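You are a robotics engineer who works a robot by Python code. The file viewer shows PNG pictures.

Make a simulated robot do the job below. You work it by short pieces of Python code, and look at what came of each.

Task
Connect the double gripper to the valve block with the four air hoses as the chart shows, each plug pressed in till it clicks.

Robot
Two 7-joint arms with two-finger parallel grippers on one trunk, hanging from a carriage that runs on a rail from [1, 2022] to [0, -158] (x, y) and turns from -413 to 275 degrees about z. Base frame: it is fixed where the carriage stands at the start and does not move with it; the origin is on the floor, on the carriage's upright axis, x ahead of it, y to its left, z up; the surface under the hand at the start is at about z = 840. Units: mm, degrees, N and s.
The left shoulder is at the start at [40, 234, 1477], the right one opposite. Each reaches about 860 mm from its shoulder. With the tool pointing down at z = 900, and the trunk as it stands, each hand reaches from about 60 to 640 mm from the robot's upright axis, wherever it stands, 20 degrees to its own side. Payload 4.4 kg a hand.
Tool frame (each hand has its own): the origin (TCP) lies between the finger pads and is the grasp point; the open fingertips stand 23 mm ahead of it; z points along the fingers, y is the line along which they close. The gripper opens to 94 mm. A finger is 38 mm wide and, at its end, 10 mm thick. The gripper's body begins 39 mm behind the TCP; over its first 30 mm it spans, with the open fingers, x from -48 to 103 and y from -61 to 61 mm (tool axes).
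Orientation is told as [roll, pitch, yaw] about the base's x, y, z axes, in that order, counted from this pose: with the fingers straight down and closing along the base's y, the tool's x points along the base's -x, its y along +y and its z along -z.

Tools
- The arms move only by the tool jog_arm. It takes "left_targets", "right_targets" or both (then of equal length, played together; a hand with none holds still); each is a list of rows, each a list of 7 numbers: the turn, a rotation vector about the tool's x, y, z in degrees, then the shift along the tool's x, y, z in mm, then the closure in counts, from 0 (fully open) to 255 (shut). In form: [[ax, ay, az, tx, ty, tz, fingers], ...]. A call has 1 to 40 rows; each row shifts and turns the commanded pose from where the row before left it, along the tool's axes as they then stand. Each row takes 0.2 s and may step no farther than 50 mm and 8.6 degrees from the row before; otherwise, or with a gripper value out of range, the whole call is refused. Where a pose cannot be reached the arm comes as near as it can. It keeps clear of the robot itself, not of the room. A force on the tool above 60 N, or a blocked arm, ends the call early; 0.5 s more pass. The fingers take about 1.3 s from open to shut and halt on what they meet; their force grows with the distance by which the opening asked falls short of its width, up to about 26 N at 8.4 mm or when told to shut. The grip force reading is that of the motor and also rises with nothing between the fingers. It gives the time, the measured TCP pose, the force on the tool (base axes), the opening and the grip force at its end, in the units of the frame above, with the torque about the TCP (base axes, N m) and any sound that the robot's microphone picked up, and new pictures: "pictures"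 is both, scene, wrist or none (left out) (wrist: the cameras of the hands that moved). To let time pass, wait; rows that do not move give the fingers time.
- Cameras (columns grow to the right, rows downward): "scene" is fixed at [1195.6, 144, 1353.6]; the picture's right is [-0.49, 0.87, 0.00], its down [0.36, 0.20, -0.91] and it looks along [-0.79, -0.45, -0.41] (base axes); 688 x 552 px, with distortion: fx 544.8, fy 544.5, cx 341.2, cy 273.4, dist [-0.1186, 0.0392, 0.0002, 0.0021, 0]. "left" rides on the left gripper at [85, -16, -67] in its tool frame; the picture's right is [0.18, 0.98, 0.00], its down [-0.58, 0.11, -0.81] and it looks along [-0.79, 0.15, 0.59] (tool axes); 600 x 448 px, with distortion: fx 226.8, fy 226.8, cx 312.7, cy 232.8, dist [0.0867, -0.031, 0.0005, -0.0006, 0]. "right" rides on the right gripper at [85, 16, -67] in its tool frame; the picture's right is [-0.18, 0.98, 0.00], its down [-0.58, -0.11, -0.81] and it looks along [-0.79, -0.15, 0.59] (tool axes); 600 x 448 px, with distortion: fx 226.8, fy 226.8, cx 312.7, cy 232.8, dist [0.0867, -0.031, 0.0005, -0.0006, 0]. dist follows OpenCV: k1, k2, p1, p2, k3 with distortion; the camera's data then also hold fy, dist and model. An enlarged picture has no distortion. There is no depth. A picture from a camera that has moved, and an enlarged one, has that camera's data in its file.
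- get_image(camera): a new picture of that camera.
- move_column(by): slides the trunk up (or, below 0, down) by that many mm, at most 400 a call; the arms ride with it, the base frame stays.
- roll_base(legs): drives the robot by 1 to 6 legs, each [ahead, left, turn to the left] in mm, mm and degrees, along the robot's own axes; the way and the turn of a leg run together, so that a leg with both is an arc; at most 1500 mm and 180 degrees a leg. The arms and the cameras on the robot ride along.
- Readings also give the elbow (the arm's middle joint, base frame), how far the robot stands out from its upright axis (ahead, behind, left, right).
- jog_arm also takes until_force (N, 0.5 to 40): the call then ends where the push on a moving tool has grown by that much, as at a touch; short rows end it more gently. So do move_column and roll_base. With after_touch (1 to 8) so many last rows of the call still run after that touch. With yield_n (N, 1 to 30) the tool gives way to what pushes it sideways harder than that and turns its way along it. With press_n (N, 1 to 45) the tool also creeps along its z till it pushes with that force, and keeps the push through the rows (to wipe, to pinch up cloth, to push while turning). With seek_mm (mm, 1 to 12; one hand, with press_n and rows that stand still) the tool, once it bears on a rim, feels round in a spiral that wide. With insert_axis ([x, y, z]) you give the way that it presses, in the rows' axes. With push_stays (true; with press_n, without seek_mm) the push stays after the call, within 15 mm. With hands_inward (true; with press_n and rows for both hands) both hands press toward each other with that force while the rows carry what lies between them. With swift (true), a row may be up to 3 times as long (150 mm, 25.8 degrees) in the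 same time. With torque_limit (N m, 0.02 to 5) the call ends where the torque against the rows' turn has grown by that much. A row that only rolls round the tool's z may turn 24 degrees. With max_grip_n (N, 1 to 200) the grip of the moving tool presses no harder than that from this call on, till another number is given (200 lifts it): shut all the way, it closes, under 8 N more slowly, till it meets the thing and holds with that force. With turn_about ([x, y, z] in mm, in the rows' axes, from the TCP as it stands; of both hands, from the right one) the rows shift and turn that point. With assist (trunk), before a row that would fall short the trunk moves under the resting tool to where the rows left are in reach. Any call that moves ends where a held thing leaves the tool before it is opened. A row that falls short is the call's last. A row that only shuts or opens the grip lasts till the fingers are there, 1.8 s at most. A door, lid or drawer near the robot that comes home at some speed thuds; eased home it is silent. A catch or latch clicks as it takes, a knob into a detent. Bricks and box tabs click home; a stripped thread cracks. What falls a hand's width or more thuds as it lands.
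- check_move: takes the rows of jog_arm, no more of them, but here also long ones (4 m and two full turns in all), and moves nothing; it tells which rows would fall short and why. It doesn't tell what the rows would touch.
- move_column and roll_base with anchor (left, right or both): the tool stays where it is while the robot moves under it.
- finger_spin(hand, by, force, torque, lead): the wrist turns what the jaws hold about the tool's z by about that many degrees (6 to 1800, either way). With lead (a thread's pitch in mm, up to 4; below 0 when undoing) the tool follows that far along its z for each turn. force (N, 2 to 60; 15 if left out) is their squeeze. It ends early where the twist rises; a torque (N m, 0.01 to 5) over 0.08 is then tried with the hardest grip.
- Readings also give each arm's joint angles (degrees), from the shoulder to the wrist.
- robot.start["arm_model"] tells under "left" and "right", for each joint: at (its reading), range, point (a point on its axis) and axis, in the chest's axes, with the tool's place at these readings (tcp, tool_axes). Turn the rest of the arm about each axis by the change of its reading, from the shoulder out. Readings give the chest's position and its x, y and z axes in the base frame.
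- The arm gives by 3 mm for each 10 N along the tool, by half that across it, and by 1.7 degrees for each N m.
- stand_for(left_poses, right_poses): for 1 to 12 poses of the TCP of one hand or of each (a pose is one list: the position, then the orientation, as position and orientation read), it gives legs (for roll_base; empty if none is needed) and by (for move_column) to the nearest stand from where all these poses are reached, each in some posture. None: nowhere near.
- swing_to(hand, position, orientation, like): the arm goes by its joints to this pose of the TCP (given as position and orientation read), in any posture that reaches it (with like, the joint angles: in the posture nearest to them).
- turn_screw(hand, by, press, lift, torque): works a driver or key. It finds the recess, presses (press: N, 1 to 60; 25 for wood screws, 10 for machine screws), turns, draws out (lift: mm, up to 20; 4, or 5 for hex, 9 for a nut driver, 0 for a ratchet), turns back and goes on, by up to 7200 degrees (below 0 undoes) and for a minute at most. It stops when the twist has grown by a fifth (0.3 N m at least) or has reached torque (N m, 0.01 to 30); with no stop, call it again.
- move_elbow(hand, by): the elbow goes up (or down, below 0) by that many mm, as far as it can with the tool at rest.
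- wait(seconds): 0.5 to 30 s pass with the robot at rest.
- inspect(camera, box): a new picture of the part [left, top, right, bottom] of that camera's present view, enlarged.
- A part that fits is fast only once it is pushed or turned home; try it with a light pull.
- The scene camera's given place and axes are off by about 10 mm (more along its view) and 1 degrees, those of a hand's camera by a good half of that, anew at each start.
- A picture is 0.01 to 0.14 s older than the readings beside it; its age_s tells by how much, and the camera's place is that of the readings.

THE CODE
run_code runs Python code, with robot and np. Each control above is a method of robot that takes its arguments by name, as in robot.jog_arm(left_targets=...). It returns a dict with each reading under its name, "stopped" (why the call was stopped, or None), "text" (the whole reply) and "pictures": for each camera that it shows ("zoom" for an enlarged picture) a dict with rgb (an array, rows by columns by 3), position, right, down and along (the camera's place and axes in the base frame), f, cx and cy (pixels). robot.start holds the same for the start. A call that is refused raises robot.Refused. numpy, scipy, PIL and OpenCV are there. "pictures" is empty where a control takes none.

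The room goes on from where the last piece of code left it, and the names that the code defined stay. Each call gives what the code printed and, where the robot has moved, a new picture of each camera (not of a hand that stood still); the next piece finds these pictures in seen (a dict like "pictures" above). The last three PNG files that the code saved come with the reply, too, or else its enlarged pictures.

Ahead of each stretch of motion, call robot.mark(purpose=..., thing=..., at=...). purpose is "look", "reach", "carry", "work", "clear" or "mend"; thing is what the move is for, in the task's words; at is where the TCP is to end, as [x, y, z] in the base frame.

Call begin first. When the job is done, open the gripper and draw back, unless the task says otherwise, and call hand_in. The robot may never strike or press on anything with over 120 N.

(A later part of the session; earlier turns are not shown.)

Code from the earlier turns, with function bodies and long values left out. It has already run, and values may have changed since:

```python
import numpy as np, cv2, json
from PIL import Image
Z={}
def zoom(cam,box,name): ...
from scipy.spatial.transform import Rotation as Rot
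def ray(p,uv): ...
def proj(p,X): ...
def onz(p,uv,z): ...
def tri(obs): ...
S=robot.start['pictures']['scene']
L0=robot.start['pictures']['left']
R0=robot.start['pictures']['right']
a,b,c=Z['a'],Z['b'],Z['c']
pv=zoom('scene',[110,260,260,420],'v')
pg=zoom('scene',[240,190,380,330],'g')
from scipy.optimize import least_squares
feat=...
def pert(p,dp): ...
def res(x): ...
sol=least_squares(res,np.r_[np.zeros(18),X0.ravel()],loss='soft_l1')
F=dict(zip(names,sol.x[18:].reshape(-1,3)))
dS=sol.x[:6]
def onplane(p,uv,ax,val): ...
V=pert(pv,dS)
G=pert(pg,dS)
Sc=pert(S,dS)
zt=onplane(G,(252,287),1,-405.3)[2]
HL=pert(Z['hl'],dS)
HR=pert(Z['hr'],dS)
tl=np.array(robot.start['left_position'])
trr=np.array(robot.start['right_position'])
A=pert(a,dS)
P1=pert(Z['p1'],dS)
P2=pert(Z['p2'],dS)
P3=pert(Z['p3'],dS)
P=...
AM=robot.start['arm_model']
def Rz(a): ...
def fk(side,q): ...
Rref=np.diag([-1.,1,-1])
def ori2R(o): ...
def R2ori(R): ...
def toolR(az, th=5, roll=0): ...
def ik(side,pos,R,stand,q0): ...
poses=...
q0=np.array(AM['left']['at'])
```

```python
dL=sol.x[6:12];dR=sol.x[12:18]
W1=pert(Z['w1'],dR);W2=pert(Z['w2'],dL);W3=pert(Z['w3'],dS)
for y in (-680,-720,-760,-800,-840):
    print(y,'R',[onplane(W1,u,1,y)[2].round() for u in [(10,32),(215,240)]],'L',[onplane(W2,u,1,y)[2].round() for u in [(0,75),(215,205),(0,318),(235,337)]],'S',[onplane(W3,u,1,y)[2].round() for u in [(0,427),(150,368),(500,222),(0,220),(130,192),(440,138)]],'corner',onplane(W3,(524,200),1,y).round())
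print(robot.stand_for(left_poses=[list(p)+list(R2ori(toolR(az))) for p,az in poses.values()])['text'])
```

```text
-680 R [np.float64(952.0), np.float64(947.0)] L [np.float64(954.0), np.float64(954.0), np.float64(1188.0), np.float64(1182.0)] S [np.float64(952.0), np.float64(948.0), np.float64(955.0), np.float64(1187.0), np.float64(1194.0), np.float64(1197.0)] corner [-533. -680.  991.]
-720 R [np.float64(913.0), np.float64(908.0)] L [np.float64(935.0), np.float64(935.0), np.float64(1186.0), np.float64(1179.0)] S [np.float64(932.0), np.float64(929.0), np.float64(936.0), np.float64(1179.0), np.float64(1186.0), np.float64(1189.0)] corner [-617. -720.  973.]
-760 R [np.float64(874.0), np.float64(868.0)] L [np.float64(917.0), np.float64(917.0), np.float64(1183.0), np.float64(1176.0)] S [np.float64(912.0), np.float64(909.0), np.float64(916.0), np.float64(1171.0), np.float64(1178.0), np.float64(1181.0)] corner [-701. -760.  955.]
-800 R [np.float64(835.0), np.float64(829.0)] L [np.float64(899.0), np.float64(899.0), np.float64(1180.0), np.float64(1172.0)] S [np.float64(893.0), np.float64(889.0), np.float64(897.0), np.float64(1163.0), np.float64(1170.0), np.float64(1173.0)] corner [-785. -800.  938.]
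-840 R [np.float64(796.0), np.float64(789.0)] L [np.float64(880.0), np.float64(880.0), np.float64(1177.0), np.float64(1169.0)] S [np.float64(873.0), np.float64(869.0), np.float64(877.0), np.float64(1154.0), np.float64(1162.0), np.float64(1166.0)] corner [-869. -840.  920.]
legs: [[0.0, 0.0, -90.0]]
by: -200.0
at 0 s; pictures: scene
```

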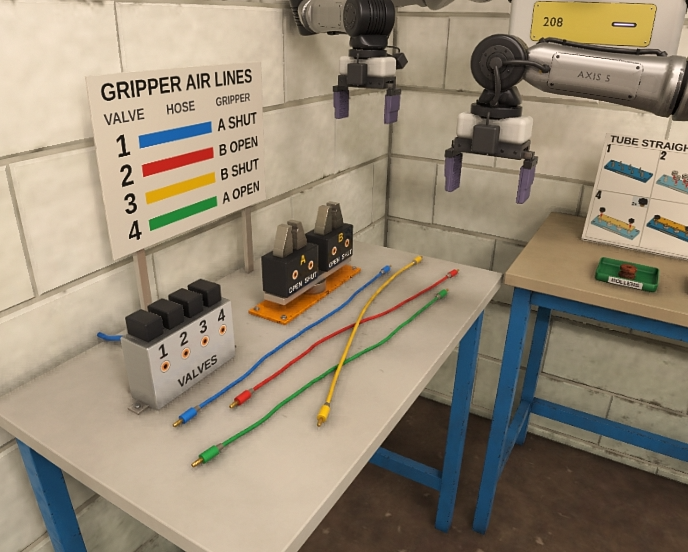

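```python
qr=np.array(AM['right']['at']);t0,Rt0,_,_=fk('right',qr);rg=np.array(AM['right']['range'])
q=qr.copy()
for dz in range(0,400,40):
    def f(q):
        t,Rt,pts,_=fk('right',q);return np.r_[t-t0,Rot.from_matrix(Rt@Rt0.T).as_rotvec()*300,(pts[3][2]-(-70+dz))*0.1]
    q=least_squares(f,q,bounds=(rg[:,0],rg[:,1])).x;e=fk('right',q)[2][3];print(dz,q.round(),e.round(),np.hypot(*e[:2]).round())
for stand in [(-120,-65,1340),(-140,-60,1350),(-100,-70,1330)]:
    print(stand, 'right hand',Rz(stand[1])@t0+[0,stand[0],stand[2]])
    for n,(p,az) in list(poses.items())+[('grnN+',([802,-270,950],0)),('yelF+',([108,-305,980],175)),('way',([600,-170,1120],0))]:
        q,e,pts=ik('left',np.array(p,float),toolR(az),stand,q0);print('  ',n,round(e,1),q.round(0),'elbow',pts[3].round(0))
for stand in [(0,0,1477),(-40,-22,1477),(-80,-44,1477),(-120,-65,1477)]:
    q,e,pts=ik('left',np.array([580,-170,1130.]),toolR(0),stand,q0);print(stand,round(e,1),q.round(0),'elbow',pts[3].round(0))
```

```text
0 [   3.   81.  -19.  144. -109.   88. -124.] [  73. -602.  -70.] 607.0
40 [  41.   86.  -61.  144. -108.   81. -122.] [  86. -606.  -30.] 612.0
80 [ 124.   84. -147.  144. -107.   73. -120.] [ 102. -605.   10.] 613.0
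120 [ 124.   84. -147.  144. -107.   73. -119.] [ 103. -605.   11.] 613.0
160 [ 124.   83. -147.  143. -107.   73. -119.] [ 104. -604.   11.] 613.0
200 [ 124.   83. -147.  143. -107.   73. -119.] [ 105. -604.   12.] 613.0
240 [ 124.   83. -147.  143. -107.   73. -119.] [ 106. -604.   13.] 613.0
280 [ 123.   83. -147.  143. -107.   73. -119.] [ 108. -604.   13.] 613.0
320 [ 123.   83. -147.  143. -107.   73. -119.] [ 109. -604.   14.] 613.0
360 [ 123.   82. -147.  143. -107.   73. -119.] [ 110. -603.   15.] 613.0
(-120, -65, 1340) right hand [-198.8 -522.2 1086.5]
   bluN 0.0 [ 47.  51. -64.  47.  72. -63.  60.] elbow [ 561. -119. 1175.]
   v1 0.0 [ 52.  54. -64.  49.  81. -67. -34.] elbow [ 573. -117. 1201.]
   v4 0.0 [ 48.  63. -72.  83.  74. -64.  -5.] elbow [ 584.  -62. 1216.]
   grnN 0.0 [ 42.  57. -60.  44.  77. -61.  60.] elbow [ 569.  -79. 1181.]
   yelN 0.0 [ 26.  78. -67.  92.  67. -52. 104.] elbow [ 580.   41. 1247.]
   AO 0.0 [ 51.  59. -82. 115.  58. -71.  34.] elbow [ 580.  -83. 1207.]
   BS 0.0 [ 57.  37. -98. 125.  48. -82.  67.] elbow [ 524. -209. 1163.]
   bluF 0.0 [ 47.  33. -99. 117.  44. -76. -24.] elbow [ 492. -197. 1110.]
   redF 0.0 [  33.   34. -105.  131.   26.  -85.  -23.] elbow [ 471. -135. 1063.]
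   yelF 0.0 [  45.   22. -106.  120.   39.  -81.  -15.] elbow [ 437. -233. 1081.]
   grnF 0.0 [ 27.  54. -94. 134.  27. -76. -37.] elbow [ 534.  -34. 1121.]
   grnN+ 0.0 [ 47.  67. -66.  59.  80. -66.  57.] elbow [ 589.  -40. 1232.]
   yelF+ 0.0 [  64.   18. -111.  134.   53.  -83.    1.] elbow [ 447. -314. 1173.]
   way 0.0 [ 48. 104. -67. 126.  82. -70.  91.] elbow [ 548.  135. 1392.]
(-140, -60, 1350) right hand [-163.  -558.  1096.5]
   bluN 0.0 [ 49.  45. -65.  42.  70. -63.  56.] elbow [ 547. -131. 1174.]
   v1 0.0 [ 54.  48. -65.  45.  79. -67. -37.] elbow [ 561. -128. 1201.]
   v4 0.0 [ 50.  58. -73.  80.  73. -65.  -7.] elbow [ 573.  -63. 1212.]
   grnN 0.0 [ 46.  50. -61.  38.  74. -62.  56.] elbow [ 555.  -93. 1178.]
   yelN 0.0 [ 28.  72. -66.  89.  65. -55. 100.] elbow [ 563.   50. 1232.]
   AO 0.0 [ 52.  55. -84. 113.  57. -71.  31.] elbow [ 569.  -76. 1204.]
   BS 0.0 [ 56.  34. -99. 124.  46. -82.  65.] elbow [ 517. -196. 1162.]
   bluF 0.0 [  46.   30. -100.  116.   43.  -76.  -27.] elbow [ 484. -182. 1110.]
   redF 0.0 [  31.   34. -105.  130.   24.  -85.  -29.] elbow [ 463. -108. 1065.]
   yelF 0.0 [  43.   21. -106.  118.   37.  -82.  -19.] elbow [ 432. -213. 1079.]
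   grnF 0.0 [ 27.  53. -94. 132.  27. -75. -42.] elbow [ 520.  -14. 1124.]
   grnN+ 0.0 [ 51.  61. -67.  56.  77. -67.  54.] elbow [ 578.  -48. 1227.]
   yelF+ 0.0 [  62.   16. -112.  133.   51.  -84.   -2.] elbow [ 448. -298. 1169.]
   way 0.0 [ 48.  98. -65. 124.  80. -73.  89.] elbow [ 542.  139. 1378.]
(-100, -70, 1330) right hand [-233.1 -483.4 1076.5]
   bluN 0.0 [ 44.  57. -63.  51.  75. -63.  63.] elbow [ 573. -112. 1177.]
   v1 0.0 [ 49.  60. -63.  53.  83. -67. -31.] elbow [ 583. -110. 1202.]
   v4 0.0 [ 46.  68. -70.  85.  76. -63.  -3.] elbow [ 594.  -63. 1222.]
   grnN 0.0 [ 37.  63. -59.  49.  80. -60.  63.] elbow [ 581.  -70. 1186.]
   yelN 0.0 [ 25.  83. -70.  94.  70. -48. 107.] elbow [ 594.   28. 1264.]
   AO 0.0 [ 50.  64. -80. 116.  59. -70.  36.] elbow [ 589.  -89. 1210.]
   BS 0.0 [ 58.  41. -96. 126.  49. -82.  70.] elbow [ 530. -220. 1164.]
   bluF 0.0 [ 48.  36. -98. 119.  45. -76. -21.] elbow [ 498. -210. 1111.]
   redF 0.0 [  35.   35. -105.  132.   27.  -85.  -18.] elbow [ 476. -161. 1062.]
   yelF 0.0 [  47.   25. -105.  121.   41.  -81.  -11.] elbow [ 441. -251. 1083.]
   grnF 0.0 [ 27.  56. -93. 136.  28. -76. -33.] elbow [ 545.  -55. 1120.]
   grnN+ 0.0 [ 44.  73. -64.  62.  83. -64.  59.] elbow [ 598.  -37. 1239.]
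   yelF+ 0.0 [  66.   21. -109.  134.   55.  -82.    3.] elbow [ 447. -326. 1176.]
   way 0.0 [ 50. 110. -70. 127.  84. -68.  91.] elbow [ 550.  132. 1401.]
(0, 0, 1477) 0.0 [ 69. -21. -86.  33.  66. -77.  56.] elbow [ 358.   74. 1359.]
(-40, -22, 1477) 0.0 [ 71.  22. -90.  78.  69. -79.  81.] elbow [ 481.  138. 1359.]
(-80, -44, 1477) 0.0 [ 61.  59. -82. 105.  66. -77.  92.] elbow [ 543.  146. 1374.]
(-120, -65, 1477) 0.0 [ 37.  95. -75. 121.  66. -57. 101.] elbow [ 573.   96. 1482.]
at 0 s; pictures: none, as the robot has not moved
```

```python
from scipy.spatial.transform import Slerp
from scipy.interpolate import PchipInterpolator
ST={'last':robot.start}
def upd(r,show=True,side='left'):
    ST['last']=r
    if show:
        print('t',r['t'],'stopped',r['stopped'],'| pos',r[side+'_position'],'ori',r[side+'_orientation'],'F',r[side+'_wrist_force'],'M',r[side+'_moment'],'w',r[side+'_width'],'gf',r[side+'_gripper_force'])
        print('   q',r[side+'_joint angles'],'elbow',r[side+'_elbow'],'chest',r['chest position'])
        extra={k:v for k,v in r.items() if k not in robot.start}
        if extra: print('   extra',extra)
    return r
def cur(side='left'):
    r=ST['last'];return np.array(r[side+'_position'],float),ori2R(r[side+'_orientation'])
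def cnt(w): return float(np.clip(255*(1-w/94.),0,255))
def rows_from(poses,start=None):
    p,R=start or cur();rows=[]
    for P,Q,g in poses:
        rows.append(list(np.degrees(Rot.from_matrix(R.T@Q).as_rotvec()))+list(R.T@(P-p))+[g]);p,R=P,Q
    return [[round(float(v),3) for v in r] for r in rows]
def path(wps,g0,g1=None,step=32,astep=7.5,start=None,nmin=2):
    # smooth path through waypoints [(pos,R)], eased at both ends
    p,R=start or cur();Ps=[p]+[np.array(w[0],float) for w in wps];Rs=[R]+[w[1] for w in wps];g1=g0 if g1 is None else g1
    d=[max(np.linalg.norm(Ps[i+1]-Ps[i])/step,np.degrees(Rot.from_matrix(Rs[i].T@Rs[i+1]).magnitude())/astep,1e-3) for i in range(len(wps))]
    s=np.r_[0,np.cumsum(d)];fp=PchipInterpolator(s,np.array(Ps));sl=Slerp(s,Rot.from_matrix(np.array(Rs)))
    n=max(nmin,int(np.ceil(s[-1]))+2)
    while True:
        v=np.minimum(1,np.minimum(np.arange(n)+1,n-np.arange(n))/3.);u=np.clip(np.cumsum(v)/v.sum()*s[-1],0,s[-1])
        poses=[(fp(x),sl(x).as_matrix(),g0+(g1-g0)*min(1,(i+1)/max(1,0.6*n))) for i,x in enumerate(u)]
        rows=rows_from(poses,(p,R));A=np.array(rows)
        if np.linalg.norm(A[:,:3],axis=1).max()<8.5 and np.linalg.norm(A[:,3:6],axis=1).max()<49: return rows
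        n+=1
tgt=np.array([300,-310,1095-1476.7])
def f(q):
    t,Rt,pts,_=fk('right',q);return np.r_[t-tgt,Rot.from_matrix(Rt@Rt0.T).as_rotvec()*300,(pts[3][1]+400)*0.1]
qt=least_squares(f,[0,30,20,120,-120,100,-130],bounds=(rg[:,0],rg[:,1])).x;print(qt,f(qt))
for s in np.linspace(0,1,9):
    t,Rt,pts,_=fk('right',qr+(qt-qr)*s);print(t+[0,0,1477],pts[3]+[0,0,1477],R2ori(Rt))
for h,y in [(-65,0),(-65,-120)]: print([(Rz(h)@p+[0,y,1340]).round() for p in (t,pts[3],pts[5])])
rows=path([([570,-130,1130],toolR(0,4))],0,cnt(30));print(np.array(rows));print(robot.check_move(left_targets=rows)['text'])
```

```text
[ -10.8   27.5   -1.9  131.2 -150.5  115.  -158.9] [-0.  -0.  -0.1  0.  -0.1 -0.  -0.6]
[ 280.5 -350.2 1223.5] [  73.  -602.1 1407. ] [0. 0. 0.]
[ 293.8 -344.  1209.2] [  72.1 -591.7 1365.1] [ 0.3 -2.4  2.5]
[ 304.9 -338.3 1194.9] [  68.7 -576.7 1324.7] [ 0.4 -4.4  4.1]
[ 313.1 -333.4 1180.2] [  63.  -557.4 1286.4] [ 0.2 -5.8  4.9]
[ 318.2 -329.2 1164.9] [  55.1 -534.  1250.7] [ 0.  -6.4  4.9]
[ 319.7 -325.2 1148.7] [  45.4 -506.8 1218.2] [-0.2 -6.2  4.2]
[ 317.3 -321.1 1131.6] [  34.1 -476.1 1189.3] [-0.3 -5.1  3.1]
[ 310.8 -316.3 1113.6] [  21.7 -442.4 1164.6] [-0.2 -3.   1.7]
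[ 300.  -310.  1095.2] [   8.5 -406.1 1144.2] [ 0. -0.  0.]
[array([-154., -403.,  958.]), array([-364., -179., 1007.]), array([-154., -403., 1120.])]
[array([-154., -523.,  958.]), array([-364., -299., 1007.]), array([-154., -523., 1120.])]
[[  0.   -0.3  -0.   -8.3  -4.7   2.2  41.3]
 [  0.   -0.5  -0.  -16.7  -9.4   4.6  82.7]
 [  0.   -0.8  -0.  -24.9 -14.1   7.1 124. ]
 [  0.   -0.8  -0.  -24.8 -14.1   7.4 165.3]
 [  0.   -0.8  -0.  -24.7 -14.1   7.8 173.6]
 [  0.   -0.5  -0.  -16.4  -9.4   5.4 173.6]
 [  0.   -0.3  -0.   -8.2  -4.7   2.8 173.6]]
every row is in reach
at 0 s; pictures: scene
```

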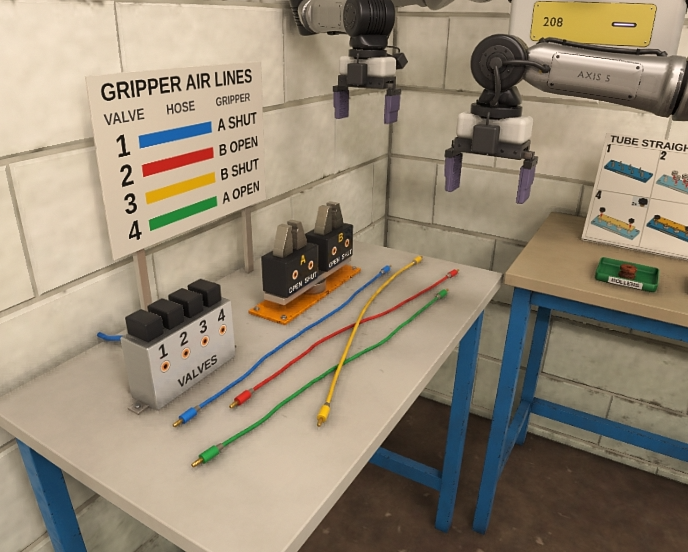

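```python
tgt=np.array([320,-300,1105-1476.7]);Rr=toolR(0,14)
def f(q):
    t,Rt,pts,_=fk('right',q);return np.r_[t-tgt,Rot.from_matrix(Rt@Rr.T).as_rotvec()*300,(pts[3][1]+385)*0.1]
qt=least_squares(f,qt,bounds=(rg[:,0],rg[:,1])).x;print(qt,f(qt),fk('right',qt)[2][3])
robot.mark(purpose='clear',thing='idle right arm, tucked away from the wall before the trunk turns',at=[320,-300,1105])
r=upd(robot.swing_to(hand='right',position=[320,-300,1105],orientation=[float(v) for v in R2ori(Rr)],like=[float(v) for v in qt]),side='right');print(r['stands out'])
robot.mark(purpose='reach',thing='red hose plug',at=[570,-130,1130])
r=upd(robot.jog_arm(left_targets=path([([570,-130,1130],toolR(0,4))],0,cnt(30))));print(r['text'])
```

```text
[ -13.3   23.8   -0.3  134.9 -158.5  104.4 -162.7] [ 0.  0.  0. -0. -0.  0. -0.] [  -8.6 -385.  -340.9]
t 1.8 stopped None | pos [321.4, -300.7, 1104.8] ori [0.0, -13.9, 0.1] F [-0.3, -0.1, 0.1] M [0.01, 0.0, -0.02] w 93.9 gf 0.1
   q [-6.3, 51.8, -21.9, 134.8, -146.2, 89.1, -134.3] elbow [43.2, -522.2, 1233.9] chest [0.4, 0.6, 1476.1]
[493.0, 94.0, 319.0, 604.0]
t 3.6 stopped None | pos [570.8, -131.3, 1130.4] ori [-0.1, -3.7, 0.0] F [-0.1, -0.9, 0.4] M [0.0, 0.0, 0.0] w 30.2 gf 0.1
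   q [66.6, -10.4, -81.8, 50.3, 61.3, -82.6, 60.5] elbow [376.5, 135.4, 1340.0] chest [0.4, 0.6, 1476.1]
   extra {"left joints allow a turn about the tool's z of": [230.0, -120.0]}
t: 3.6
left_position: [570.8, -131.3, 1130.4]
left_orientation: [-0.1, -3.7, 0.0]
left_wrist_force: [-0.1, -0.9, 0.4]
left_moment: [0.0, 0.0, 0.0]
left_width: 30.2
left_gripper_force: 0.1
left_joint angles: [66.6, -10.4, -81.8, 50.3, 61.3, -82.6, 60.5]
left_elbow: [376.5, 135.4, 1340.0]
right_position: [321.5, -300.6, 1105.1]
right_orientation: [0.0, -13.9, -0.3]
right_wrist_force: [0.4, 0.4, 0.1]
right_moment: [0.02, 0.04, 0.0]
right_width: 93.9
right_gripper_force: 0.0
right_joint angles: [-6.3, 51.7, -21.9, 134.9, -146.3, 89.3, -134.0]
right_elbow: [43.2, -522.2, 1233.9]
left joints allow a turn about the tool's z of: [230.0, -120.0]
trunk travel left (down, up): [-614.0, 156.0]
robot x, y, heading: [3.5, -2.0, 0.0]
stands out: [616.0, 94.0, 301.0, 604.0]
chest position: [0.4, 0.6, 1476.1]
chest axes: [[1.0, 0.0, 0.0], [0.0, 1.0, 0.0], [0.0, 0.0, 1.0]]
at 4 s; pictures: scene, right, left
```

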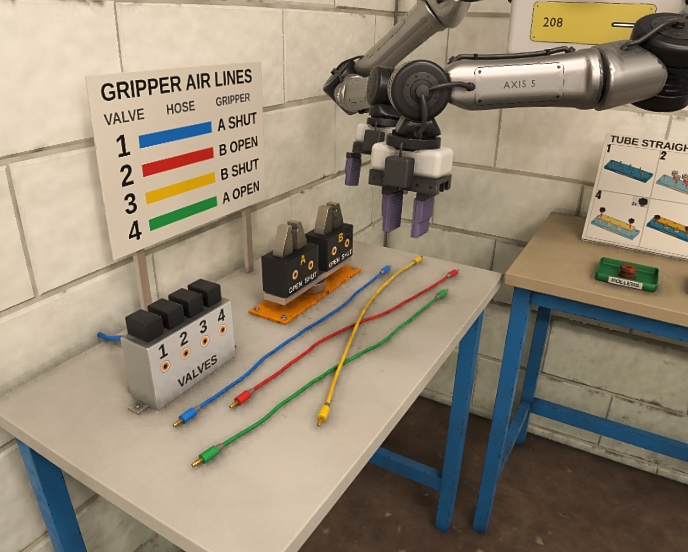

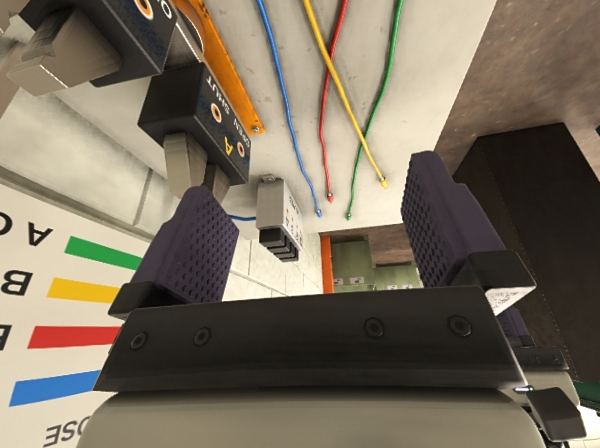

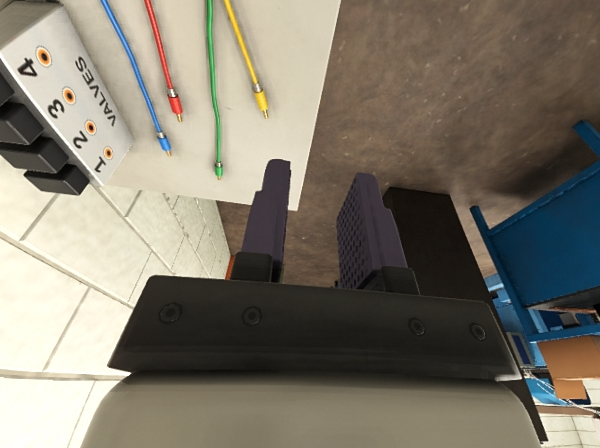

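```python
zoom('left',[0,10,290,200],'l1'); zoom('right',[110,0,290,170],'r6'); zoom('right',[250,140,400,260],'r7')
robot.mark(purpose='clear',thing='idle right elbow, tucked away from the wall before the trunk turns',at=[321,-300,1105])
r=upd(robot.move_elbow(hand='right',by=-100),side='right');print(r['stands out'])
```

```text
t 5.2 stopped None | pos [320.9, -301.1, 1104.9] ori [0.1, -13.9, -0.3] F [-0.1, -0.6, 0.6] M [-0.01, 0.03, -0.01] w 93.9 gf 0.0
   q [-13.4, 22.7, 0.3, 134.8, -159.0, 104.7, -163.7] elbow [-9.1, -377.6, 1133.8] chest [-0.5, -0.6, 1478.0]
[616.0, 94.0, 301.0, 450.0]
at 5 s; pictures: scene, l1.png, r6.png, r7.png
```

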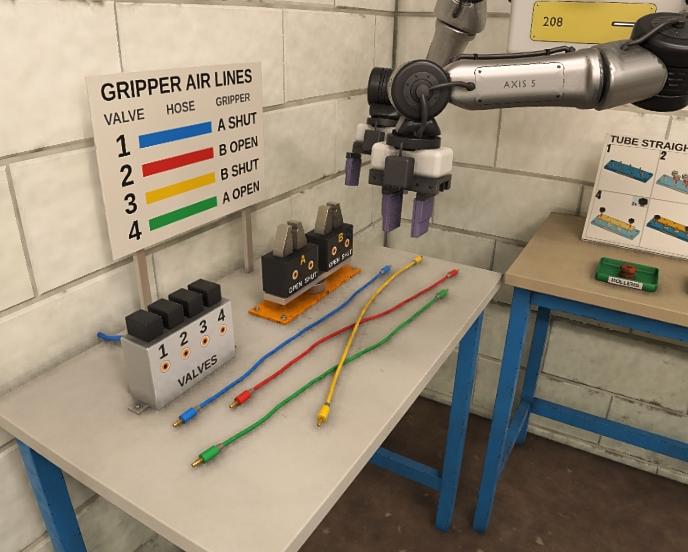

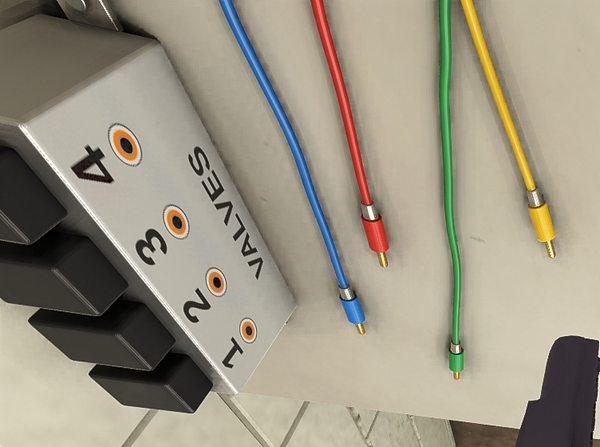

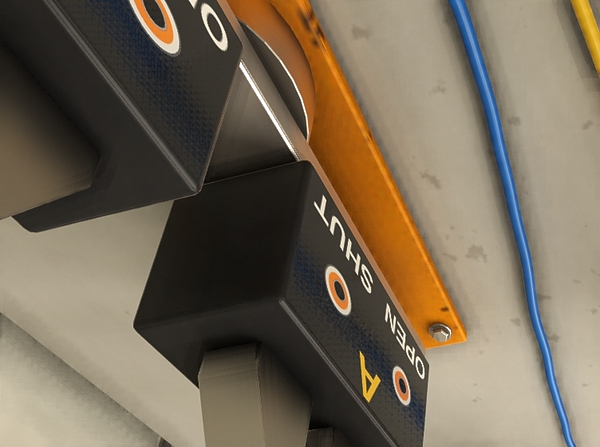

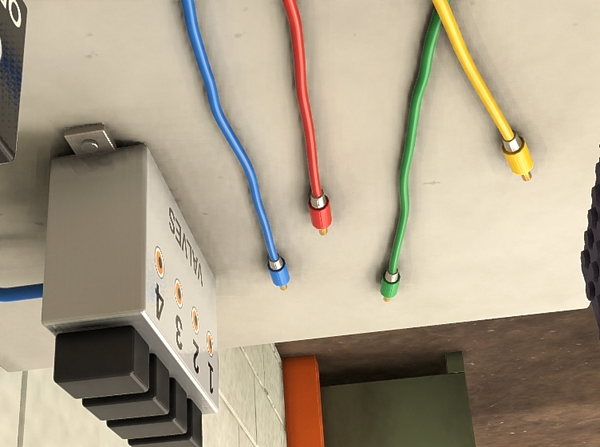

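```python
robot.mark(purpose='reach',thing='red hose plug (trunk to the working stand)',at=[570,-130,1130])
r=upd(robot.roll_base(legs=[[0,0,-65],[108.8,-50.7,0]],anchor='left'));print(r['text'])
```

```text
t 17.3 stopped None | pos [568.9, -131.2, 1130.8] ori [-0.2, -4.2, 0.0] F [0.2, -0.2, 0.0] M [0.03, -0.01, -0.02] w 30.2 gf 0.0
   q [34.6, 99.8, -78.3, 124.4, 64.2, -50.7, 101.3] elbow [559.7, 115.5, 1509.1] chest [0.2, -119.5, 1476.6]
t: 17.3
left_position: [568.9, -131.2, 1130.8]
left_orientation: [-0.2, -4.2, 0.0]
left_wrist_force: [0.2, -0.2, 0.0]
left_moment: [0.03, -0.01, -0.02]
left_width: 30.2
left_gripper_force: 0.0
left_joint angles: [34.6, 99.8, -78.3, 124.4, 64.2, -50.7, 101.3]
left_elbow: [559.7, 115.5, 1509.1]
right_position: [-135.1, -537.1, 1104.6]
right_orientation: [-0.1, -13.9, -65.0]
right_wrist_force: [0.2, 0.3, 0.1]
right_moment: [0.04, -0.03, 0.0]
right_width: 93.9
right_gripper_force: 0.0
right_joint angles: [-13.3, 22.8, 0.3, 134.9, -159.0, 104.8, -163.6]
right_elbow: [-345.9, -273.7, 1134.1]
trunk travel left (down, up): [-614.0, 156.0]
robot x, y, heading: [1.6, -118.3, -64.5]
stands out: [356.0, 94.0, 676.0, 450.0]
chest position: [0.2, -119.5, 1476.6]
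chest axes: [[0.4266, -0.9044, 0.0004], [0.9044, 0.4266, -0.0004], [0.0002, 0.0005, 1.0]]
at 17 s; pictures: scene, right
```

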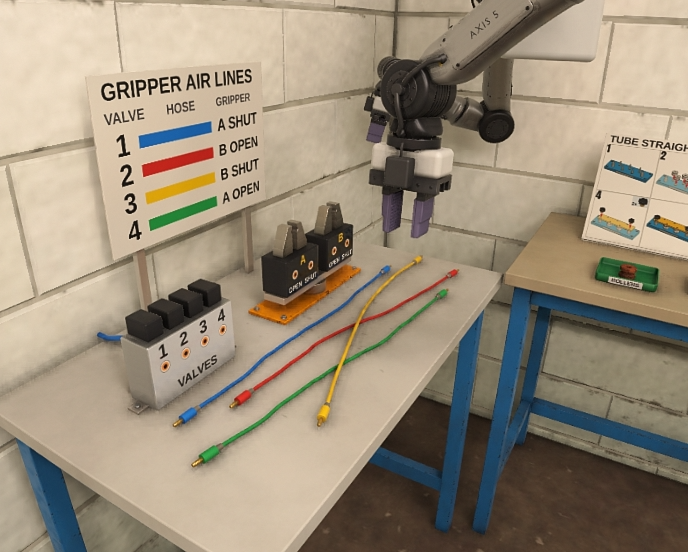

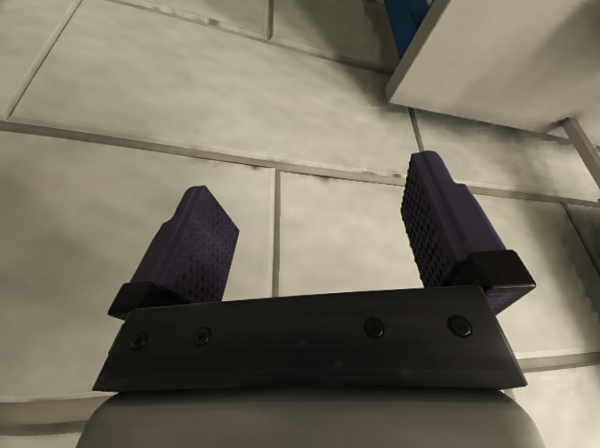

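```python
robot.mark(purpose='reach',thing='red hose plug',at=[569,-131,994])
r=upd(robot.move_column(by=-137));print(r['right_position'],r['right_elbow'],r['right_wrist_force'])
zoom('left',[0,0,300,224],'l2')
```

```text
t 19.5 stopped None | pos [571.1, -129.8, 994.2] ori [-0.3, -4.2, 0.1] F [0.0, 0.8, -0.1] M [0.01, 0.02, 0.01] w 30.2 gf 0.1
   q [34.7, 99.7, -78.6, 124.2, 64.0, -50.5, 101.4] elbow [561.8, 115.6, 1375.5] chest [0.5, -120.0, 1342.6]
[-134.8, -536.7, 968.4] [-347.5, -274.6, 998.0] [0.0, 0.3, 0.0]
at 19 s; pictures: scene, right, left, l2.png
```

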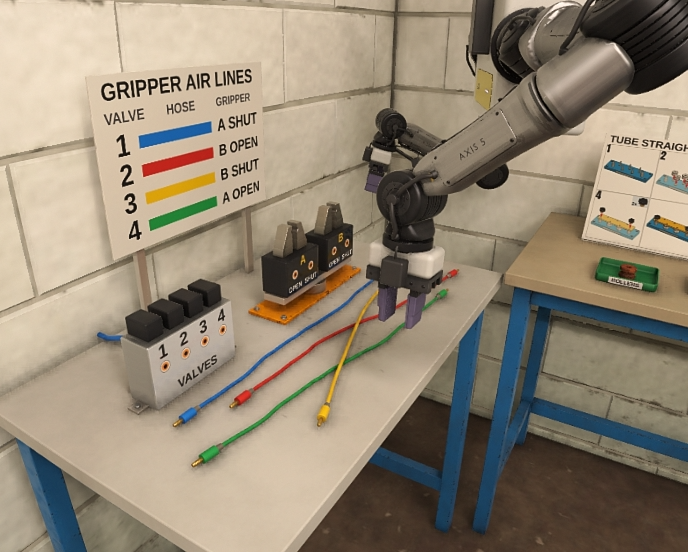

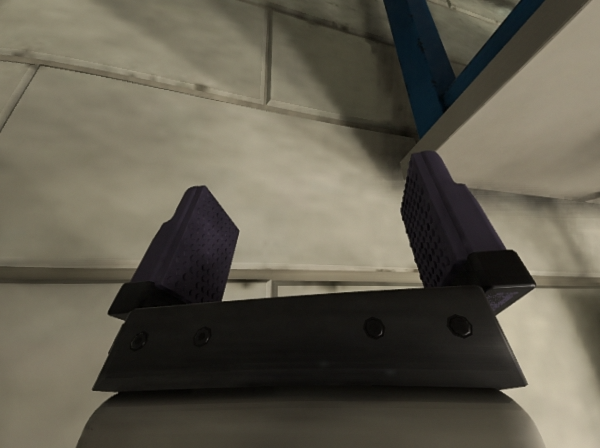

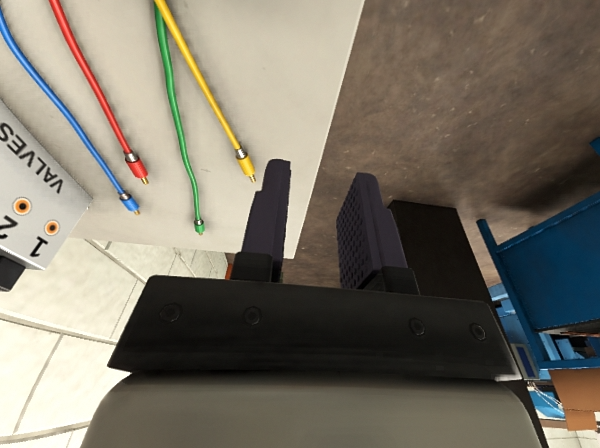

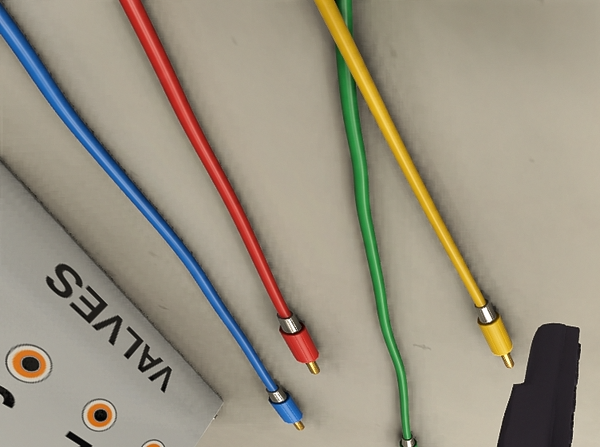

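```python
zoom('left',[0,130,160,250],'l2b')
robot.mark(purpose='reach',thing='red hose plug',at=[680,-311,910])
rows=path([([650,-270,950],toolR(-3,4)),([680,-311,910],toolR(-3.6,4))],cnt(30))
print(robot.check_move(left_targets=rows)['text'])
r=upd(robot.jog_arm(left_targets=rows))
zoom('left',[220,60,400,200],'l3');zoom('left',[0,90,280,300],'l3b')
```

```text
every row is in reach
t 21.9 stopped None | pos [677.4, -310.6, 909.1] ori [-0.2, -3.8, -3.5] F [-0.5, -0.2, -0.5] M [-0.04, 0.02, -0.01] w 30.2 gf 0.1
   q [42.0, 66.3, -68.6, 80.8, 70.9, -63.4, 77.4] elbow [581.4, -31.0, 1218.1] chest [0.5, -120.0, 1342.6]
   extra {"left joints allow a turn about the tool's z of": [250.0, -90.0]}
at 22 s; pictures: scene, left, l2b.png, l3.png, l3b.png
```

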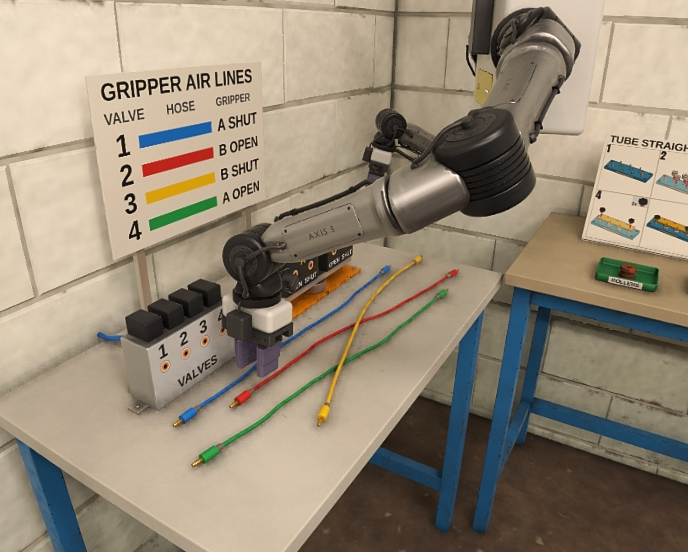

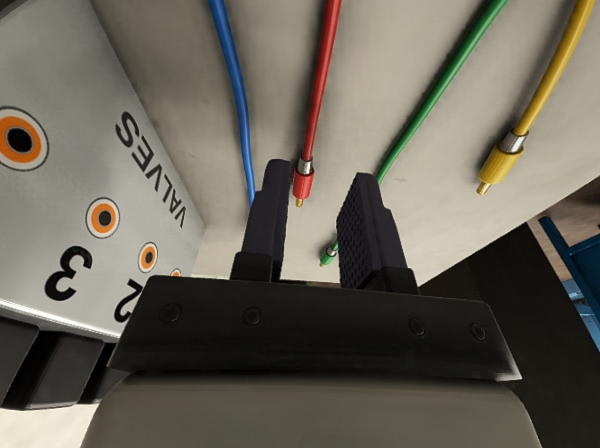

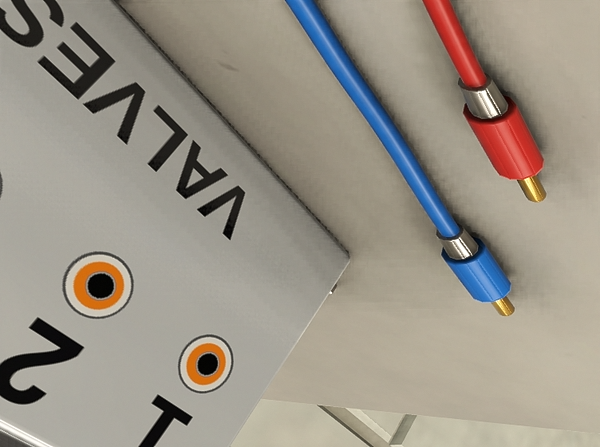

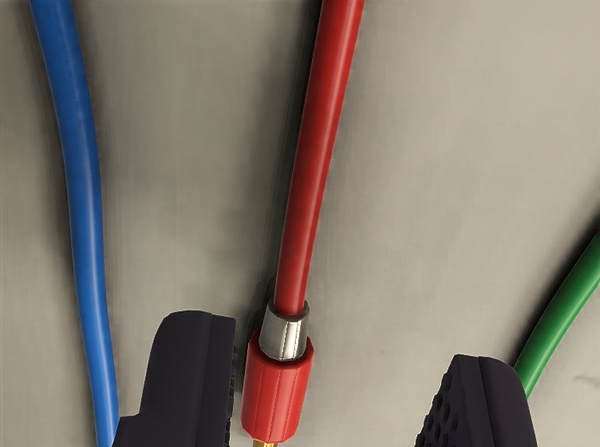

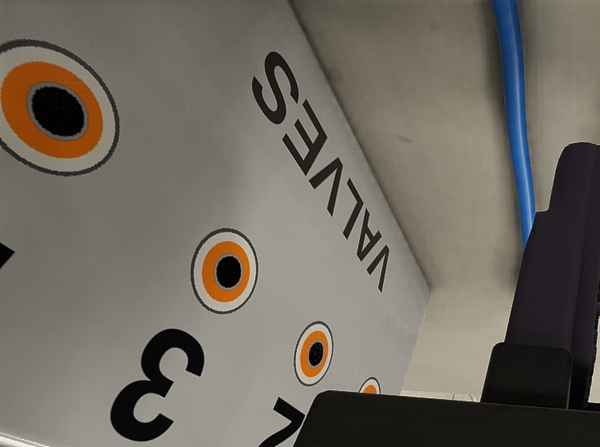

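```python
zoom('left',[250,140,390,245],'l3c');zoom('left',[90,250,540,400],'l3d');zoom('scene',[205,290,305,385],'s3');zoom('left',[440,90,560,210],'l3e')
Image.fromarray(Z['s3']['rgb']).save('s3.png');Image.fromarray(Z['l3c']['rgb']).save('l3c.png');Image.fromarray(Z['l3d']['rgb']).save('l3d.png')
print(ST['last']['left_position'],ST['last']['left_orientation'],Z['l3c']['position'],Z['l3']['position'],seen['left']['position'])
```

```text
[677.4, -310.6, 909.1] [-0.2, -3.8, -3.5] [ 587.9 -320.5  970.4] [ 587.9 -320.5  970.4] [ 587.9 -320.5  970.4]
at 22 s; pictures: s3.png, l3c.png, l3d.png
```

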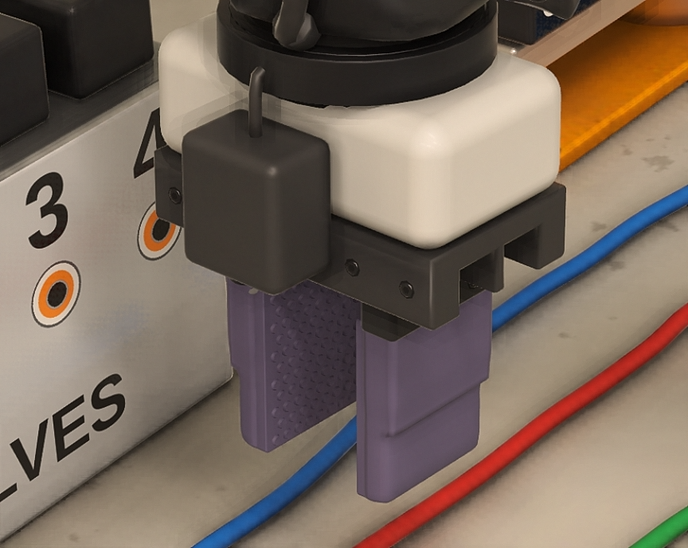

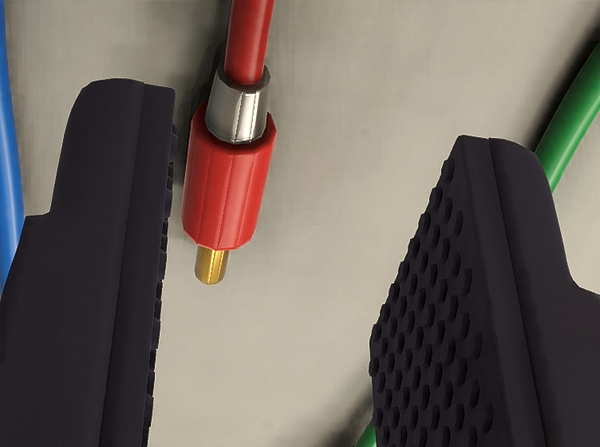

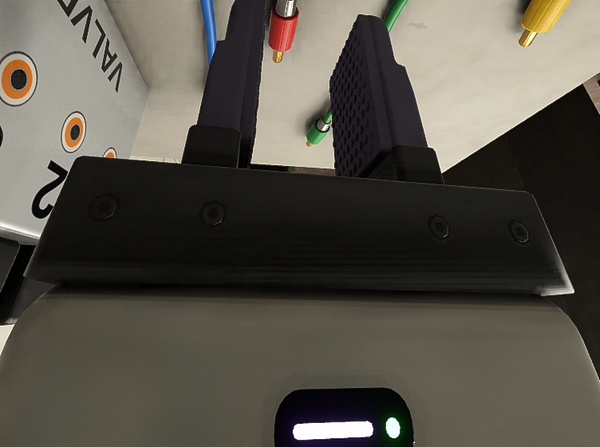

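```python
def camR(p):
    M=np.stack([p['right'],p['down'],p['along']],1);u,_,v=np.linalg.svd(M);return u@v
MNT={}
for s,P in (('left',L0),('right',R0)):
    t=np.array(robot.start[s+'_position']);R=ori2R(robot.start[s+'_orientation']);MNT[s]=(R.T@(P['position']-t),R.T@camR(P));print(MNT[s][0],MNT[s][1].round(3).tolist())
MNT['left']=(np.array([85.,-16,-67]) if np.abs(MNT['left'][0]-[85,-16,-67]).max()>1 else MNT['left'][0],MNT['left'][1])
def tcp_of(p,side):
    R=camR(p)@MNT[side][1].T;return p['position']-R@MNT[side][0],R
SH={}   # shots: name -> (side,pos,R)
def shot(n,p,side='left'): SH[n]=(side,)+tcp_of(p,side)
def ndc(p,uv):
    o,v=ray(p,uv);c=np.array([v@p['right'],v@p['down'],v@p['along']]);return c[:2]/c[2]
OBS=[]  # (camera, shot, ndc, feature, sigma(rad))
def ob(sh,p,feat,uv,px=1.0,cam=None):
    cam=cam or ('scene' if sh is None else SH[sh][0]);OBS.append((cam,sh,ndc(p,uv),feat,np.hypot(px/p['f'],0.0004 if cam=='scene' else 0.0007)))
shot('L0',L0);shot('R0',R0,'right');shot('L1',Z['l1']);shot('R1',Z['r6'],'right');shot('L2',Z['l2']);shot('L3',Z['l3'])
for n,lst in feat.items():
    if n in('jawA',): continue
    for k,p,uv in lst: ob({'s':None,'l':'L0','r':'R0'}[k],p,n,uv,1.0 if n[0] in 'vAB' else 2.5)
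for n,uv in {'v4':(125,145),'v3':(176,222),'v2':(216,282),'v1':(249,330),'red_tip':(385,265),'blue_tip':(362,331),'green_tip':(457,377),'yel_tip':(552,256),'blk_bot1':(297,304),'blk_top1':(236,393),'blk_top4':(22,126),'blk_bot4':(160,42)}.items(): ob('L1',Z['l1'],n,uv,1 if n[0]=='v' else 2)
for n,uv in {'AS':(339,290),'AO':(402,385),'screw':(440,334)}.items(): ob('R1',Z['r6'],n,uv,1.5)
for n,uv in {'v4':(160,263),'v3':(179,294),'v2':(196,320),'v1':(210,343),'red_tip':(323,232),'blue_tip':(284,288),'yel_tip':(528,178),'blk_bot4':(146,145),'blk_top4':(142,312)}.items(): ob('R1',Z['r7'],n,uv,1.5 if n[0]=='v' else 2.5)
for n,uv in {'v3':(30,364),'v2':(100,415),'red_tip':(315,371),'blue_tip':(300,428),'yel_tip':(508,365)}.items(): ob('L2',Z['l2'],n,uv,1 if n[0]=='v' else 2)
for n,uv in {'v2':(100,286),'v1':(207,364),'red_tip':(536,194),'blue_tip':(507,311),'blk_bot1':(350,255)}.items(): ob('L2',Z['l2b'],n,uv,1 if n[0]=='v' else 3)
for n,uv in {'v4':(57,110),'v3':(228,272),'v2':(316,354),'blk_bot1':(431,289)}.items(): ob('L3',Z['l3b'],n,uv,1.5)
ob('L3',Z['l3c'],'red_tip',(209,272),4)
# tool-fixed features
def pad(sx,sy,w): return ('pad',sx,sy,w)
for f_,uv in [(pad(1,-1,30.2),(175,89)),(pad(1,1,30.2),(459,136)),(pad(-1,1,30.2),(369,350))]: ob('L3',Z['l3c'],f_,uv,4)
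for f_,uv in [(pad(-1,-1,30.2),(268,451)),(pad(-1,1,30.2),(357,494))]: ob('L3',Z['s3'],f_,uv,2.5,'scene')
for f_,uv in [(pad(1,-1,93.8),(216,148)),(pad(-1,-1,93.8),(226,201)),(pad(1,1,93.8),(418,183)),(pad(-1,1,93.8),(385,226))]: ob('L0',L0,f_,uv,1.5)
for f_,uv in [(pad(1,-1,93.9),(206,186)),(pad(-1,-1,93.9),(239,230)),(pad(1,1,93.9),(412,153)),(pad(-1,1,93.9),(401,206))]: ob('R0',R0,f_,uv,1.5)
def scr(sx,k): return ('scr',sx,k)
for k,uv in zip((-2,-1,1,2),[(104,207),(213,213),(439,227),(519,231)]): ob('L3',Z['l3d'],scr(1,k),uv,1.2)
for k,uv in zip((-2,-1,1,2),[(138,340),(203,336),(373,327),(459,326)]): ob('R0',R0,scr(1,k),uv,1.2)
for sh,P,l in [('L3',Z['s3'],[(175,195),(353,268),(406,290)]),('L0',Z['hl'],[(205,293),(363,311),(412,316)]),('R0',Z['hr'],[(230,335),(345,342),(378,344)])]:
    for k,uv in zip((-2,1,2),l): ob(sh,P,scr(-1,k),uv,1.2,'scene')
def rv(v): return Rot.from_rotvec(np.radians(v)).as_matrix()
CAL={}
def solve_ba(verbose=True):
    global F
    shots=list(SH);lm=sorted({o[3] for o in OBS if isinstance(o[3],str)});ns=len(shots);RS=camR(S)
    def unpack(x): return x[:6],{'left':x[6:12],'right':x[12:18]},x[18:25],dict(zip(shots,x[25:25+6*ns].reshape(-1,6))),dict(zip(lm,x[25+6*ns:].reshape(-1,3)))
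    def res(x,parts=False):
        ds,dm,g,dsh,X=unpack(x);T={n:(SH[n][1]+d[:3],rv(d[3:])@SH[n][2]) for n,d in dsh.items()}
        M={s:(MNT[s][0]+d[:3],rv(d[3:])@MNT[s][1]) for s,d in dm.items()};SC=(S['position']+ds[:3],rv(ds[3:])@RS);r=[]
        for cam,sh,u,ft,sg in OBS:
            if isinstance(ft,str): P=X[ft]
            else:
                if ft[0]=='pad': Pt=np.array([ft[1]*g[0],ft[2]*(ft[3]/2+g[2]),g[1]])
                else: Pt=np.array([ft[1]*g[3],np.sign(ft[2])*g[3+abs(ft[2])],g[6]])
                P=T[sh][0]+T[sh][1]@Pt
            o,R=SC if cam=='scene' else (T[sh][0]+T[sh][1]@M[cam][0],T[sh][1]@M[cam][1])
            cc=R.T@(P-o);r.append((cc[:2]/cc[2]-u)/sg)
        if parts: return np.array(r)
        pr=[ds[:3]/8,ds[3:]/0.8]+[np.r_[d[:3]/4,d[3:]/0.5] for d in dm.values()]+[np.r_[d[:3]/0.7,d[3:]/0.15] for d in dsh.values()]
        pr.append((g-[18.5,22.5,0.6,27,22,38,-50])/[0.6,0.6,0.6,10,10,10,10])
        V=np.array([X['v%d'%i] for i in (1,2,3,4)]);Gp=np.array([X[k] for k in('AO','AS','BO','BS')])
        pr+=[np.diff(V,2,axis=0).ravel()/0.1,np.diff(V[:,2])/0.1,np.diff(Gp[:,2])/0.1,(Gp[0]-Gp[1]-Gp[2]+Gp[3])/0.1]
        dA=Gp[0]-Gp[3];pr.append([np.cross(dA[:2]/np.linalg.norm(dA[:2]),(Gp[1]-Gp[3])[:2])/0.1])
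        pr.append(np.diff([X[k][2] for k in('red_tip','blue_tip','green_tip','yel_tip')])/0.7)
        if 'ztab' in CAL: pr.append([(X['red_tip'][2]-6.5-CAL['ztab'])/0.7])
        return np.concatenate([np.ravel(r)]+[np.ravel(p) for p in pr])
    x0=np.r_[CAL.get('x',np.r_[dS,np.zeros(12),18.5,22.5,0.6,27,22,38,-50]),np.concatenate([CAL.get('dsh',{}).get(n,np.zeros(6)) for n in shots]),np.concatenate([F[n] for n in lm])]
    s=least_squares(res,x0,loss='soft_l1',f_scale=1.5,max_nfev=30);ds,dm,g,dsh,X=unpack(s.x);CAL.update(x=s.x[:25],ds=ds,dm=dm,dsh=dsh,g=g);F.update(X)
    if verbose:
        print('cost',s.cost,len(OBS),'scene',ds.round(2).tolist(),'\nmount',{k:v.round(2).tolist() for k,v in dm.items()},'\ngeom',g)
        print({k:v.round(2).tolist() for k,v in dsh.items()})
        for o,e in zip(OBS,res(s.x,True)):
            if np.abs(e).max()>2.5: print('  big',o[0],o[1],o[3],e)
        for n in lm: print(n,X[n],end='; ')
        print()
import warnings;warnings.filterwarnings('ignore')
solve_ba()
```

```text
[ 85.8 -15.5 -67.3] [[0.187, -0.581, -0.792], [0.982, 0.111, 0.15], [0.001, -0.806, 0.591]]
[ 84.3  16.6 -67.7] [[-0.185, -0.581, -0.793], [0.983, -0.11, -0.149], [-0.0, -0.807, 0.591]]
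cost 39.09367035933133 122 scene [15.89, 1.21, 7.15, 0.72, 0.21, 1.22] 
mount {'left': [-0.65, -2.41, 2.42, 0.19, -0.66, -0.11], 'right': [-0.33, 1.7, 4.62, 0.3, 0.27, 0.07]} 
geom [ 18.3  22.4   0.9  26.3  21.6  39.5 -48.8]
{'L0': [0.33, -0.43, -0.18, -0.08, -0.01, 0.01], 'R0': [-0.44, 0.34, -0.0, 0.07, 0.08, 0.04], 'L1': [-0.08, 0.18, -0.14, 0.06, -0.01, -0.0], 'R1': [0.38, -0.4, 0.27, -0.07, -0.01, -0.02], 'L2': [-0.2, 0.14, 0.25, 0.01, -0.04, -0.06], 'L3': [-0.06, 0.12, -0.23, -0.03, -0.0, 0.0]}
  big left L3 ('pad', -1, 1, 30.2) [ 0.3 -3. ]
  big left L0 ('pad', -1, -1, 93.8) [0.4 2.9]
  big right R0 ('pad', -1, 1, 93.9) [-0.3  3.1]
AO [ 439.1 -408.7  924.4]; AS [ 385.7 -408.7  924.4]; BO [ 295.5 -408.7  924.4]; BS [ 242.1 -408.7  924.4]; blk_bot1 [ 798.9 -409.4  840.6]; blk_bot4 [ 622.1 -409.2  840.9]; blk_top1 [ 798.1 -410.   949.7]; blk_top4 [ 622.6 -409.7  948.9]; blue_e [ 766.2 -355.6  849.4]; blue_tip [ 815.7 -358.1  847.4]; green_e [ 808.3 -272.6  848.6]; green_tip [ 858.8 -279.9  847.6]; red_e [ 689.3 -315.1  849.8]; red_tip [ 739.5 -318.3  847. ]; screw [ 478.2 -410.5  850.7]; v1 [ 773.8 -408.   906.2]; v2 [ 731.7 -408.1  906.2]; v3 [ 689.7 -408.1  906.2]; v4 [ 647.5 -408.2  906.2]; yel_e [ 657.9 -199.   850.8]; yel_tip [ 704.  -185.   847.6];
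at 22 s; pictures: none, as the robot has not moved
```

```python
def cal(p,cam='left',sh=None):
    q=dict(p)
    if cam=='scene': o=S['position']+CAL['ds'][:3];R=rv(CAL['ds'][3:])@camR(S)
    else:
        t,Rt=tcp_of(p,cam)
        if sh: t=t+CAL['dsh'][sh][:3];Rt=rv(CAL['dsh'][sh][3:])@Rt
        d=CAL['dm'][cam];o=t+Rt@(MNT[cam][0]+d[:3]);R=Rt@rv(d[3:])@MNT[cam][1]
    q.update(position=o,right=R[:,0],down=R[:,1],along=R[:,2]);return q
SEG=[(0,14.5,2.8),(14.5,38.8,6.6),(38.8,49.5,3.7)]
def dvec(az,el=0): return np.array([np.cos(np.radians(az))*np.cos(np.radians(el)),np.sin(np.radians(az))*np.cos(np.radians(el)),np.sin(np.radians(el))])
def circ(C,d,r,n=40):
    u=np.cross(d,[0,0,1.]);u/=np.linalg.norm(u);w=np.cross(d,u);t=np.linspace(0,2*np.pi,n)
    return C+r*(np.outer(np.cos(t),u)+np.outer(np.sin(t),w))
def draw(p,plugs=(),pts=(),name='o.png',ports=()):
    im=np.ascontiguousarray(p['rgb'].copy())
    for tip,d in plugs:
        for s0,s1,r in SEG:
            for s in (s0,s1): cv2.polylines(im,[(proj(p,circ(tip-d*s,d,r))*16).astype(np.int32)],True,(255,0,255),1,cv2.LINE_AA,4)
    for C in ports: cv2.polylines(im,[(proj(p,circ(C,np.array([0,1.,0]),3.5))*16).astype(np.int32)],True,(0,255,255),1,cv2.LINE_AA,4)
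    for P in pts: cv2.drawMarker(im,tuple(int(round(v)) for v in proj(p,P)[0]),(0,255,255),cv2.MARKER_CROSS,9,1)
    Image.fromarray(im).save(name)
tip=F['red_tip'].copy();d=dvec(-3.6)
draw(cal(Z['l3c'],'left','L3'),[(tip,d)],name='o1.png');draw(cal(Z['l2b'],'left','L2'),[(tip,d),(F['blue_tip'],dvec(-2))],name='o2.png',ports=[F['v1'],F['v2']]);draw(cal(Z['a'],'scene'),[(tip,d),(F['blue_tip'],dvec(-2)),(F['green_tip'],dvec(-8)),(F['yel_tip'],dvec(17))],name='o3.png')
```

```text
at 22 s; pictures: o1.png, o2.png, o3.png
```

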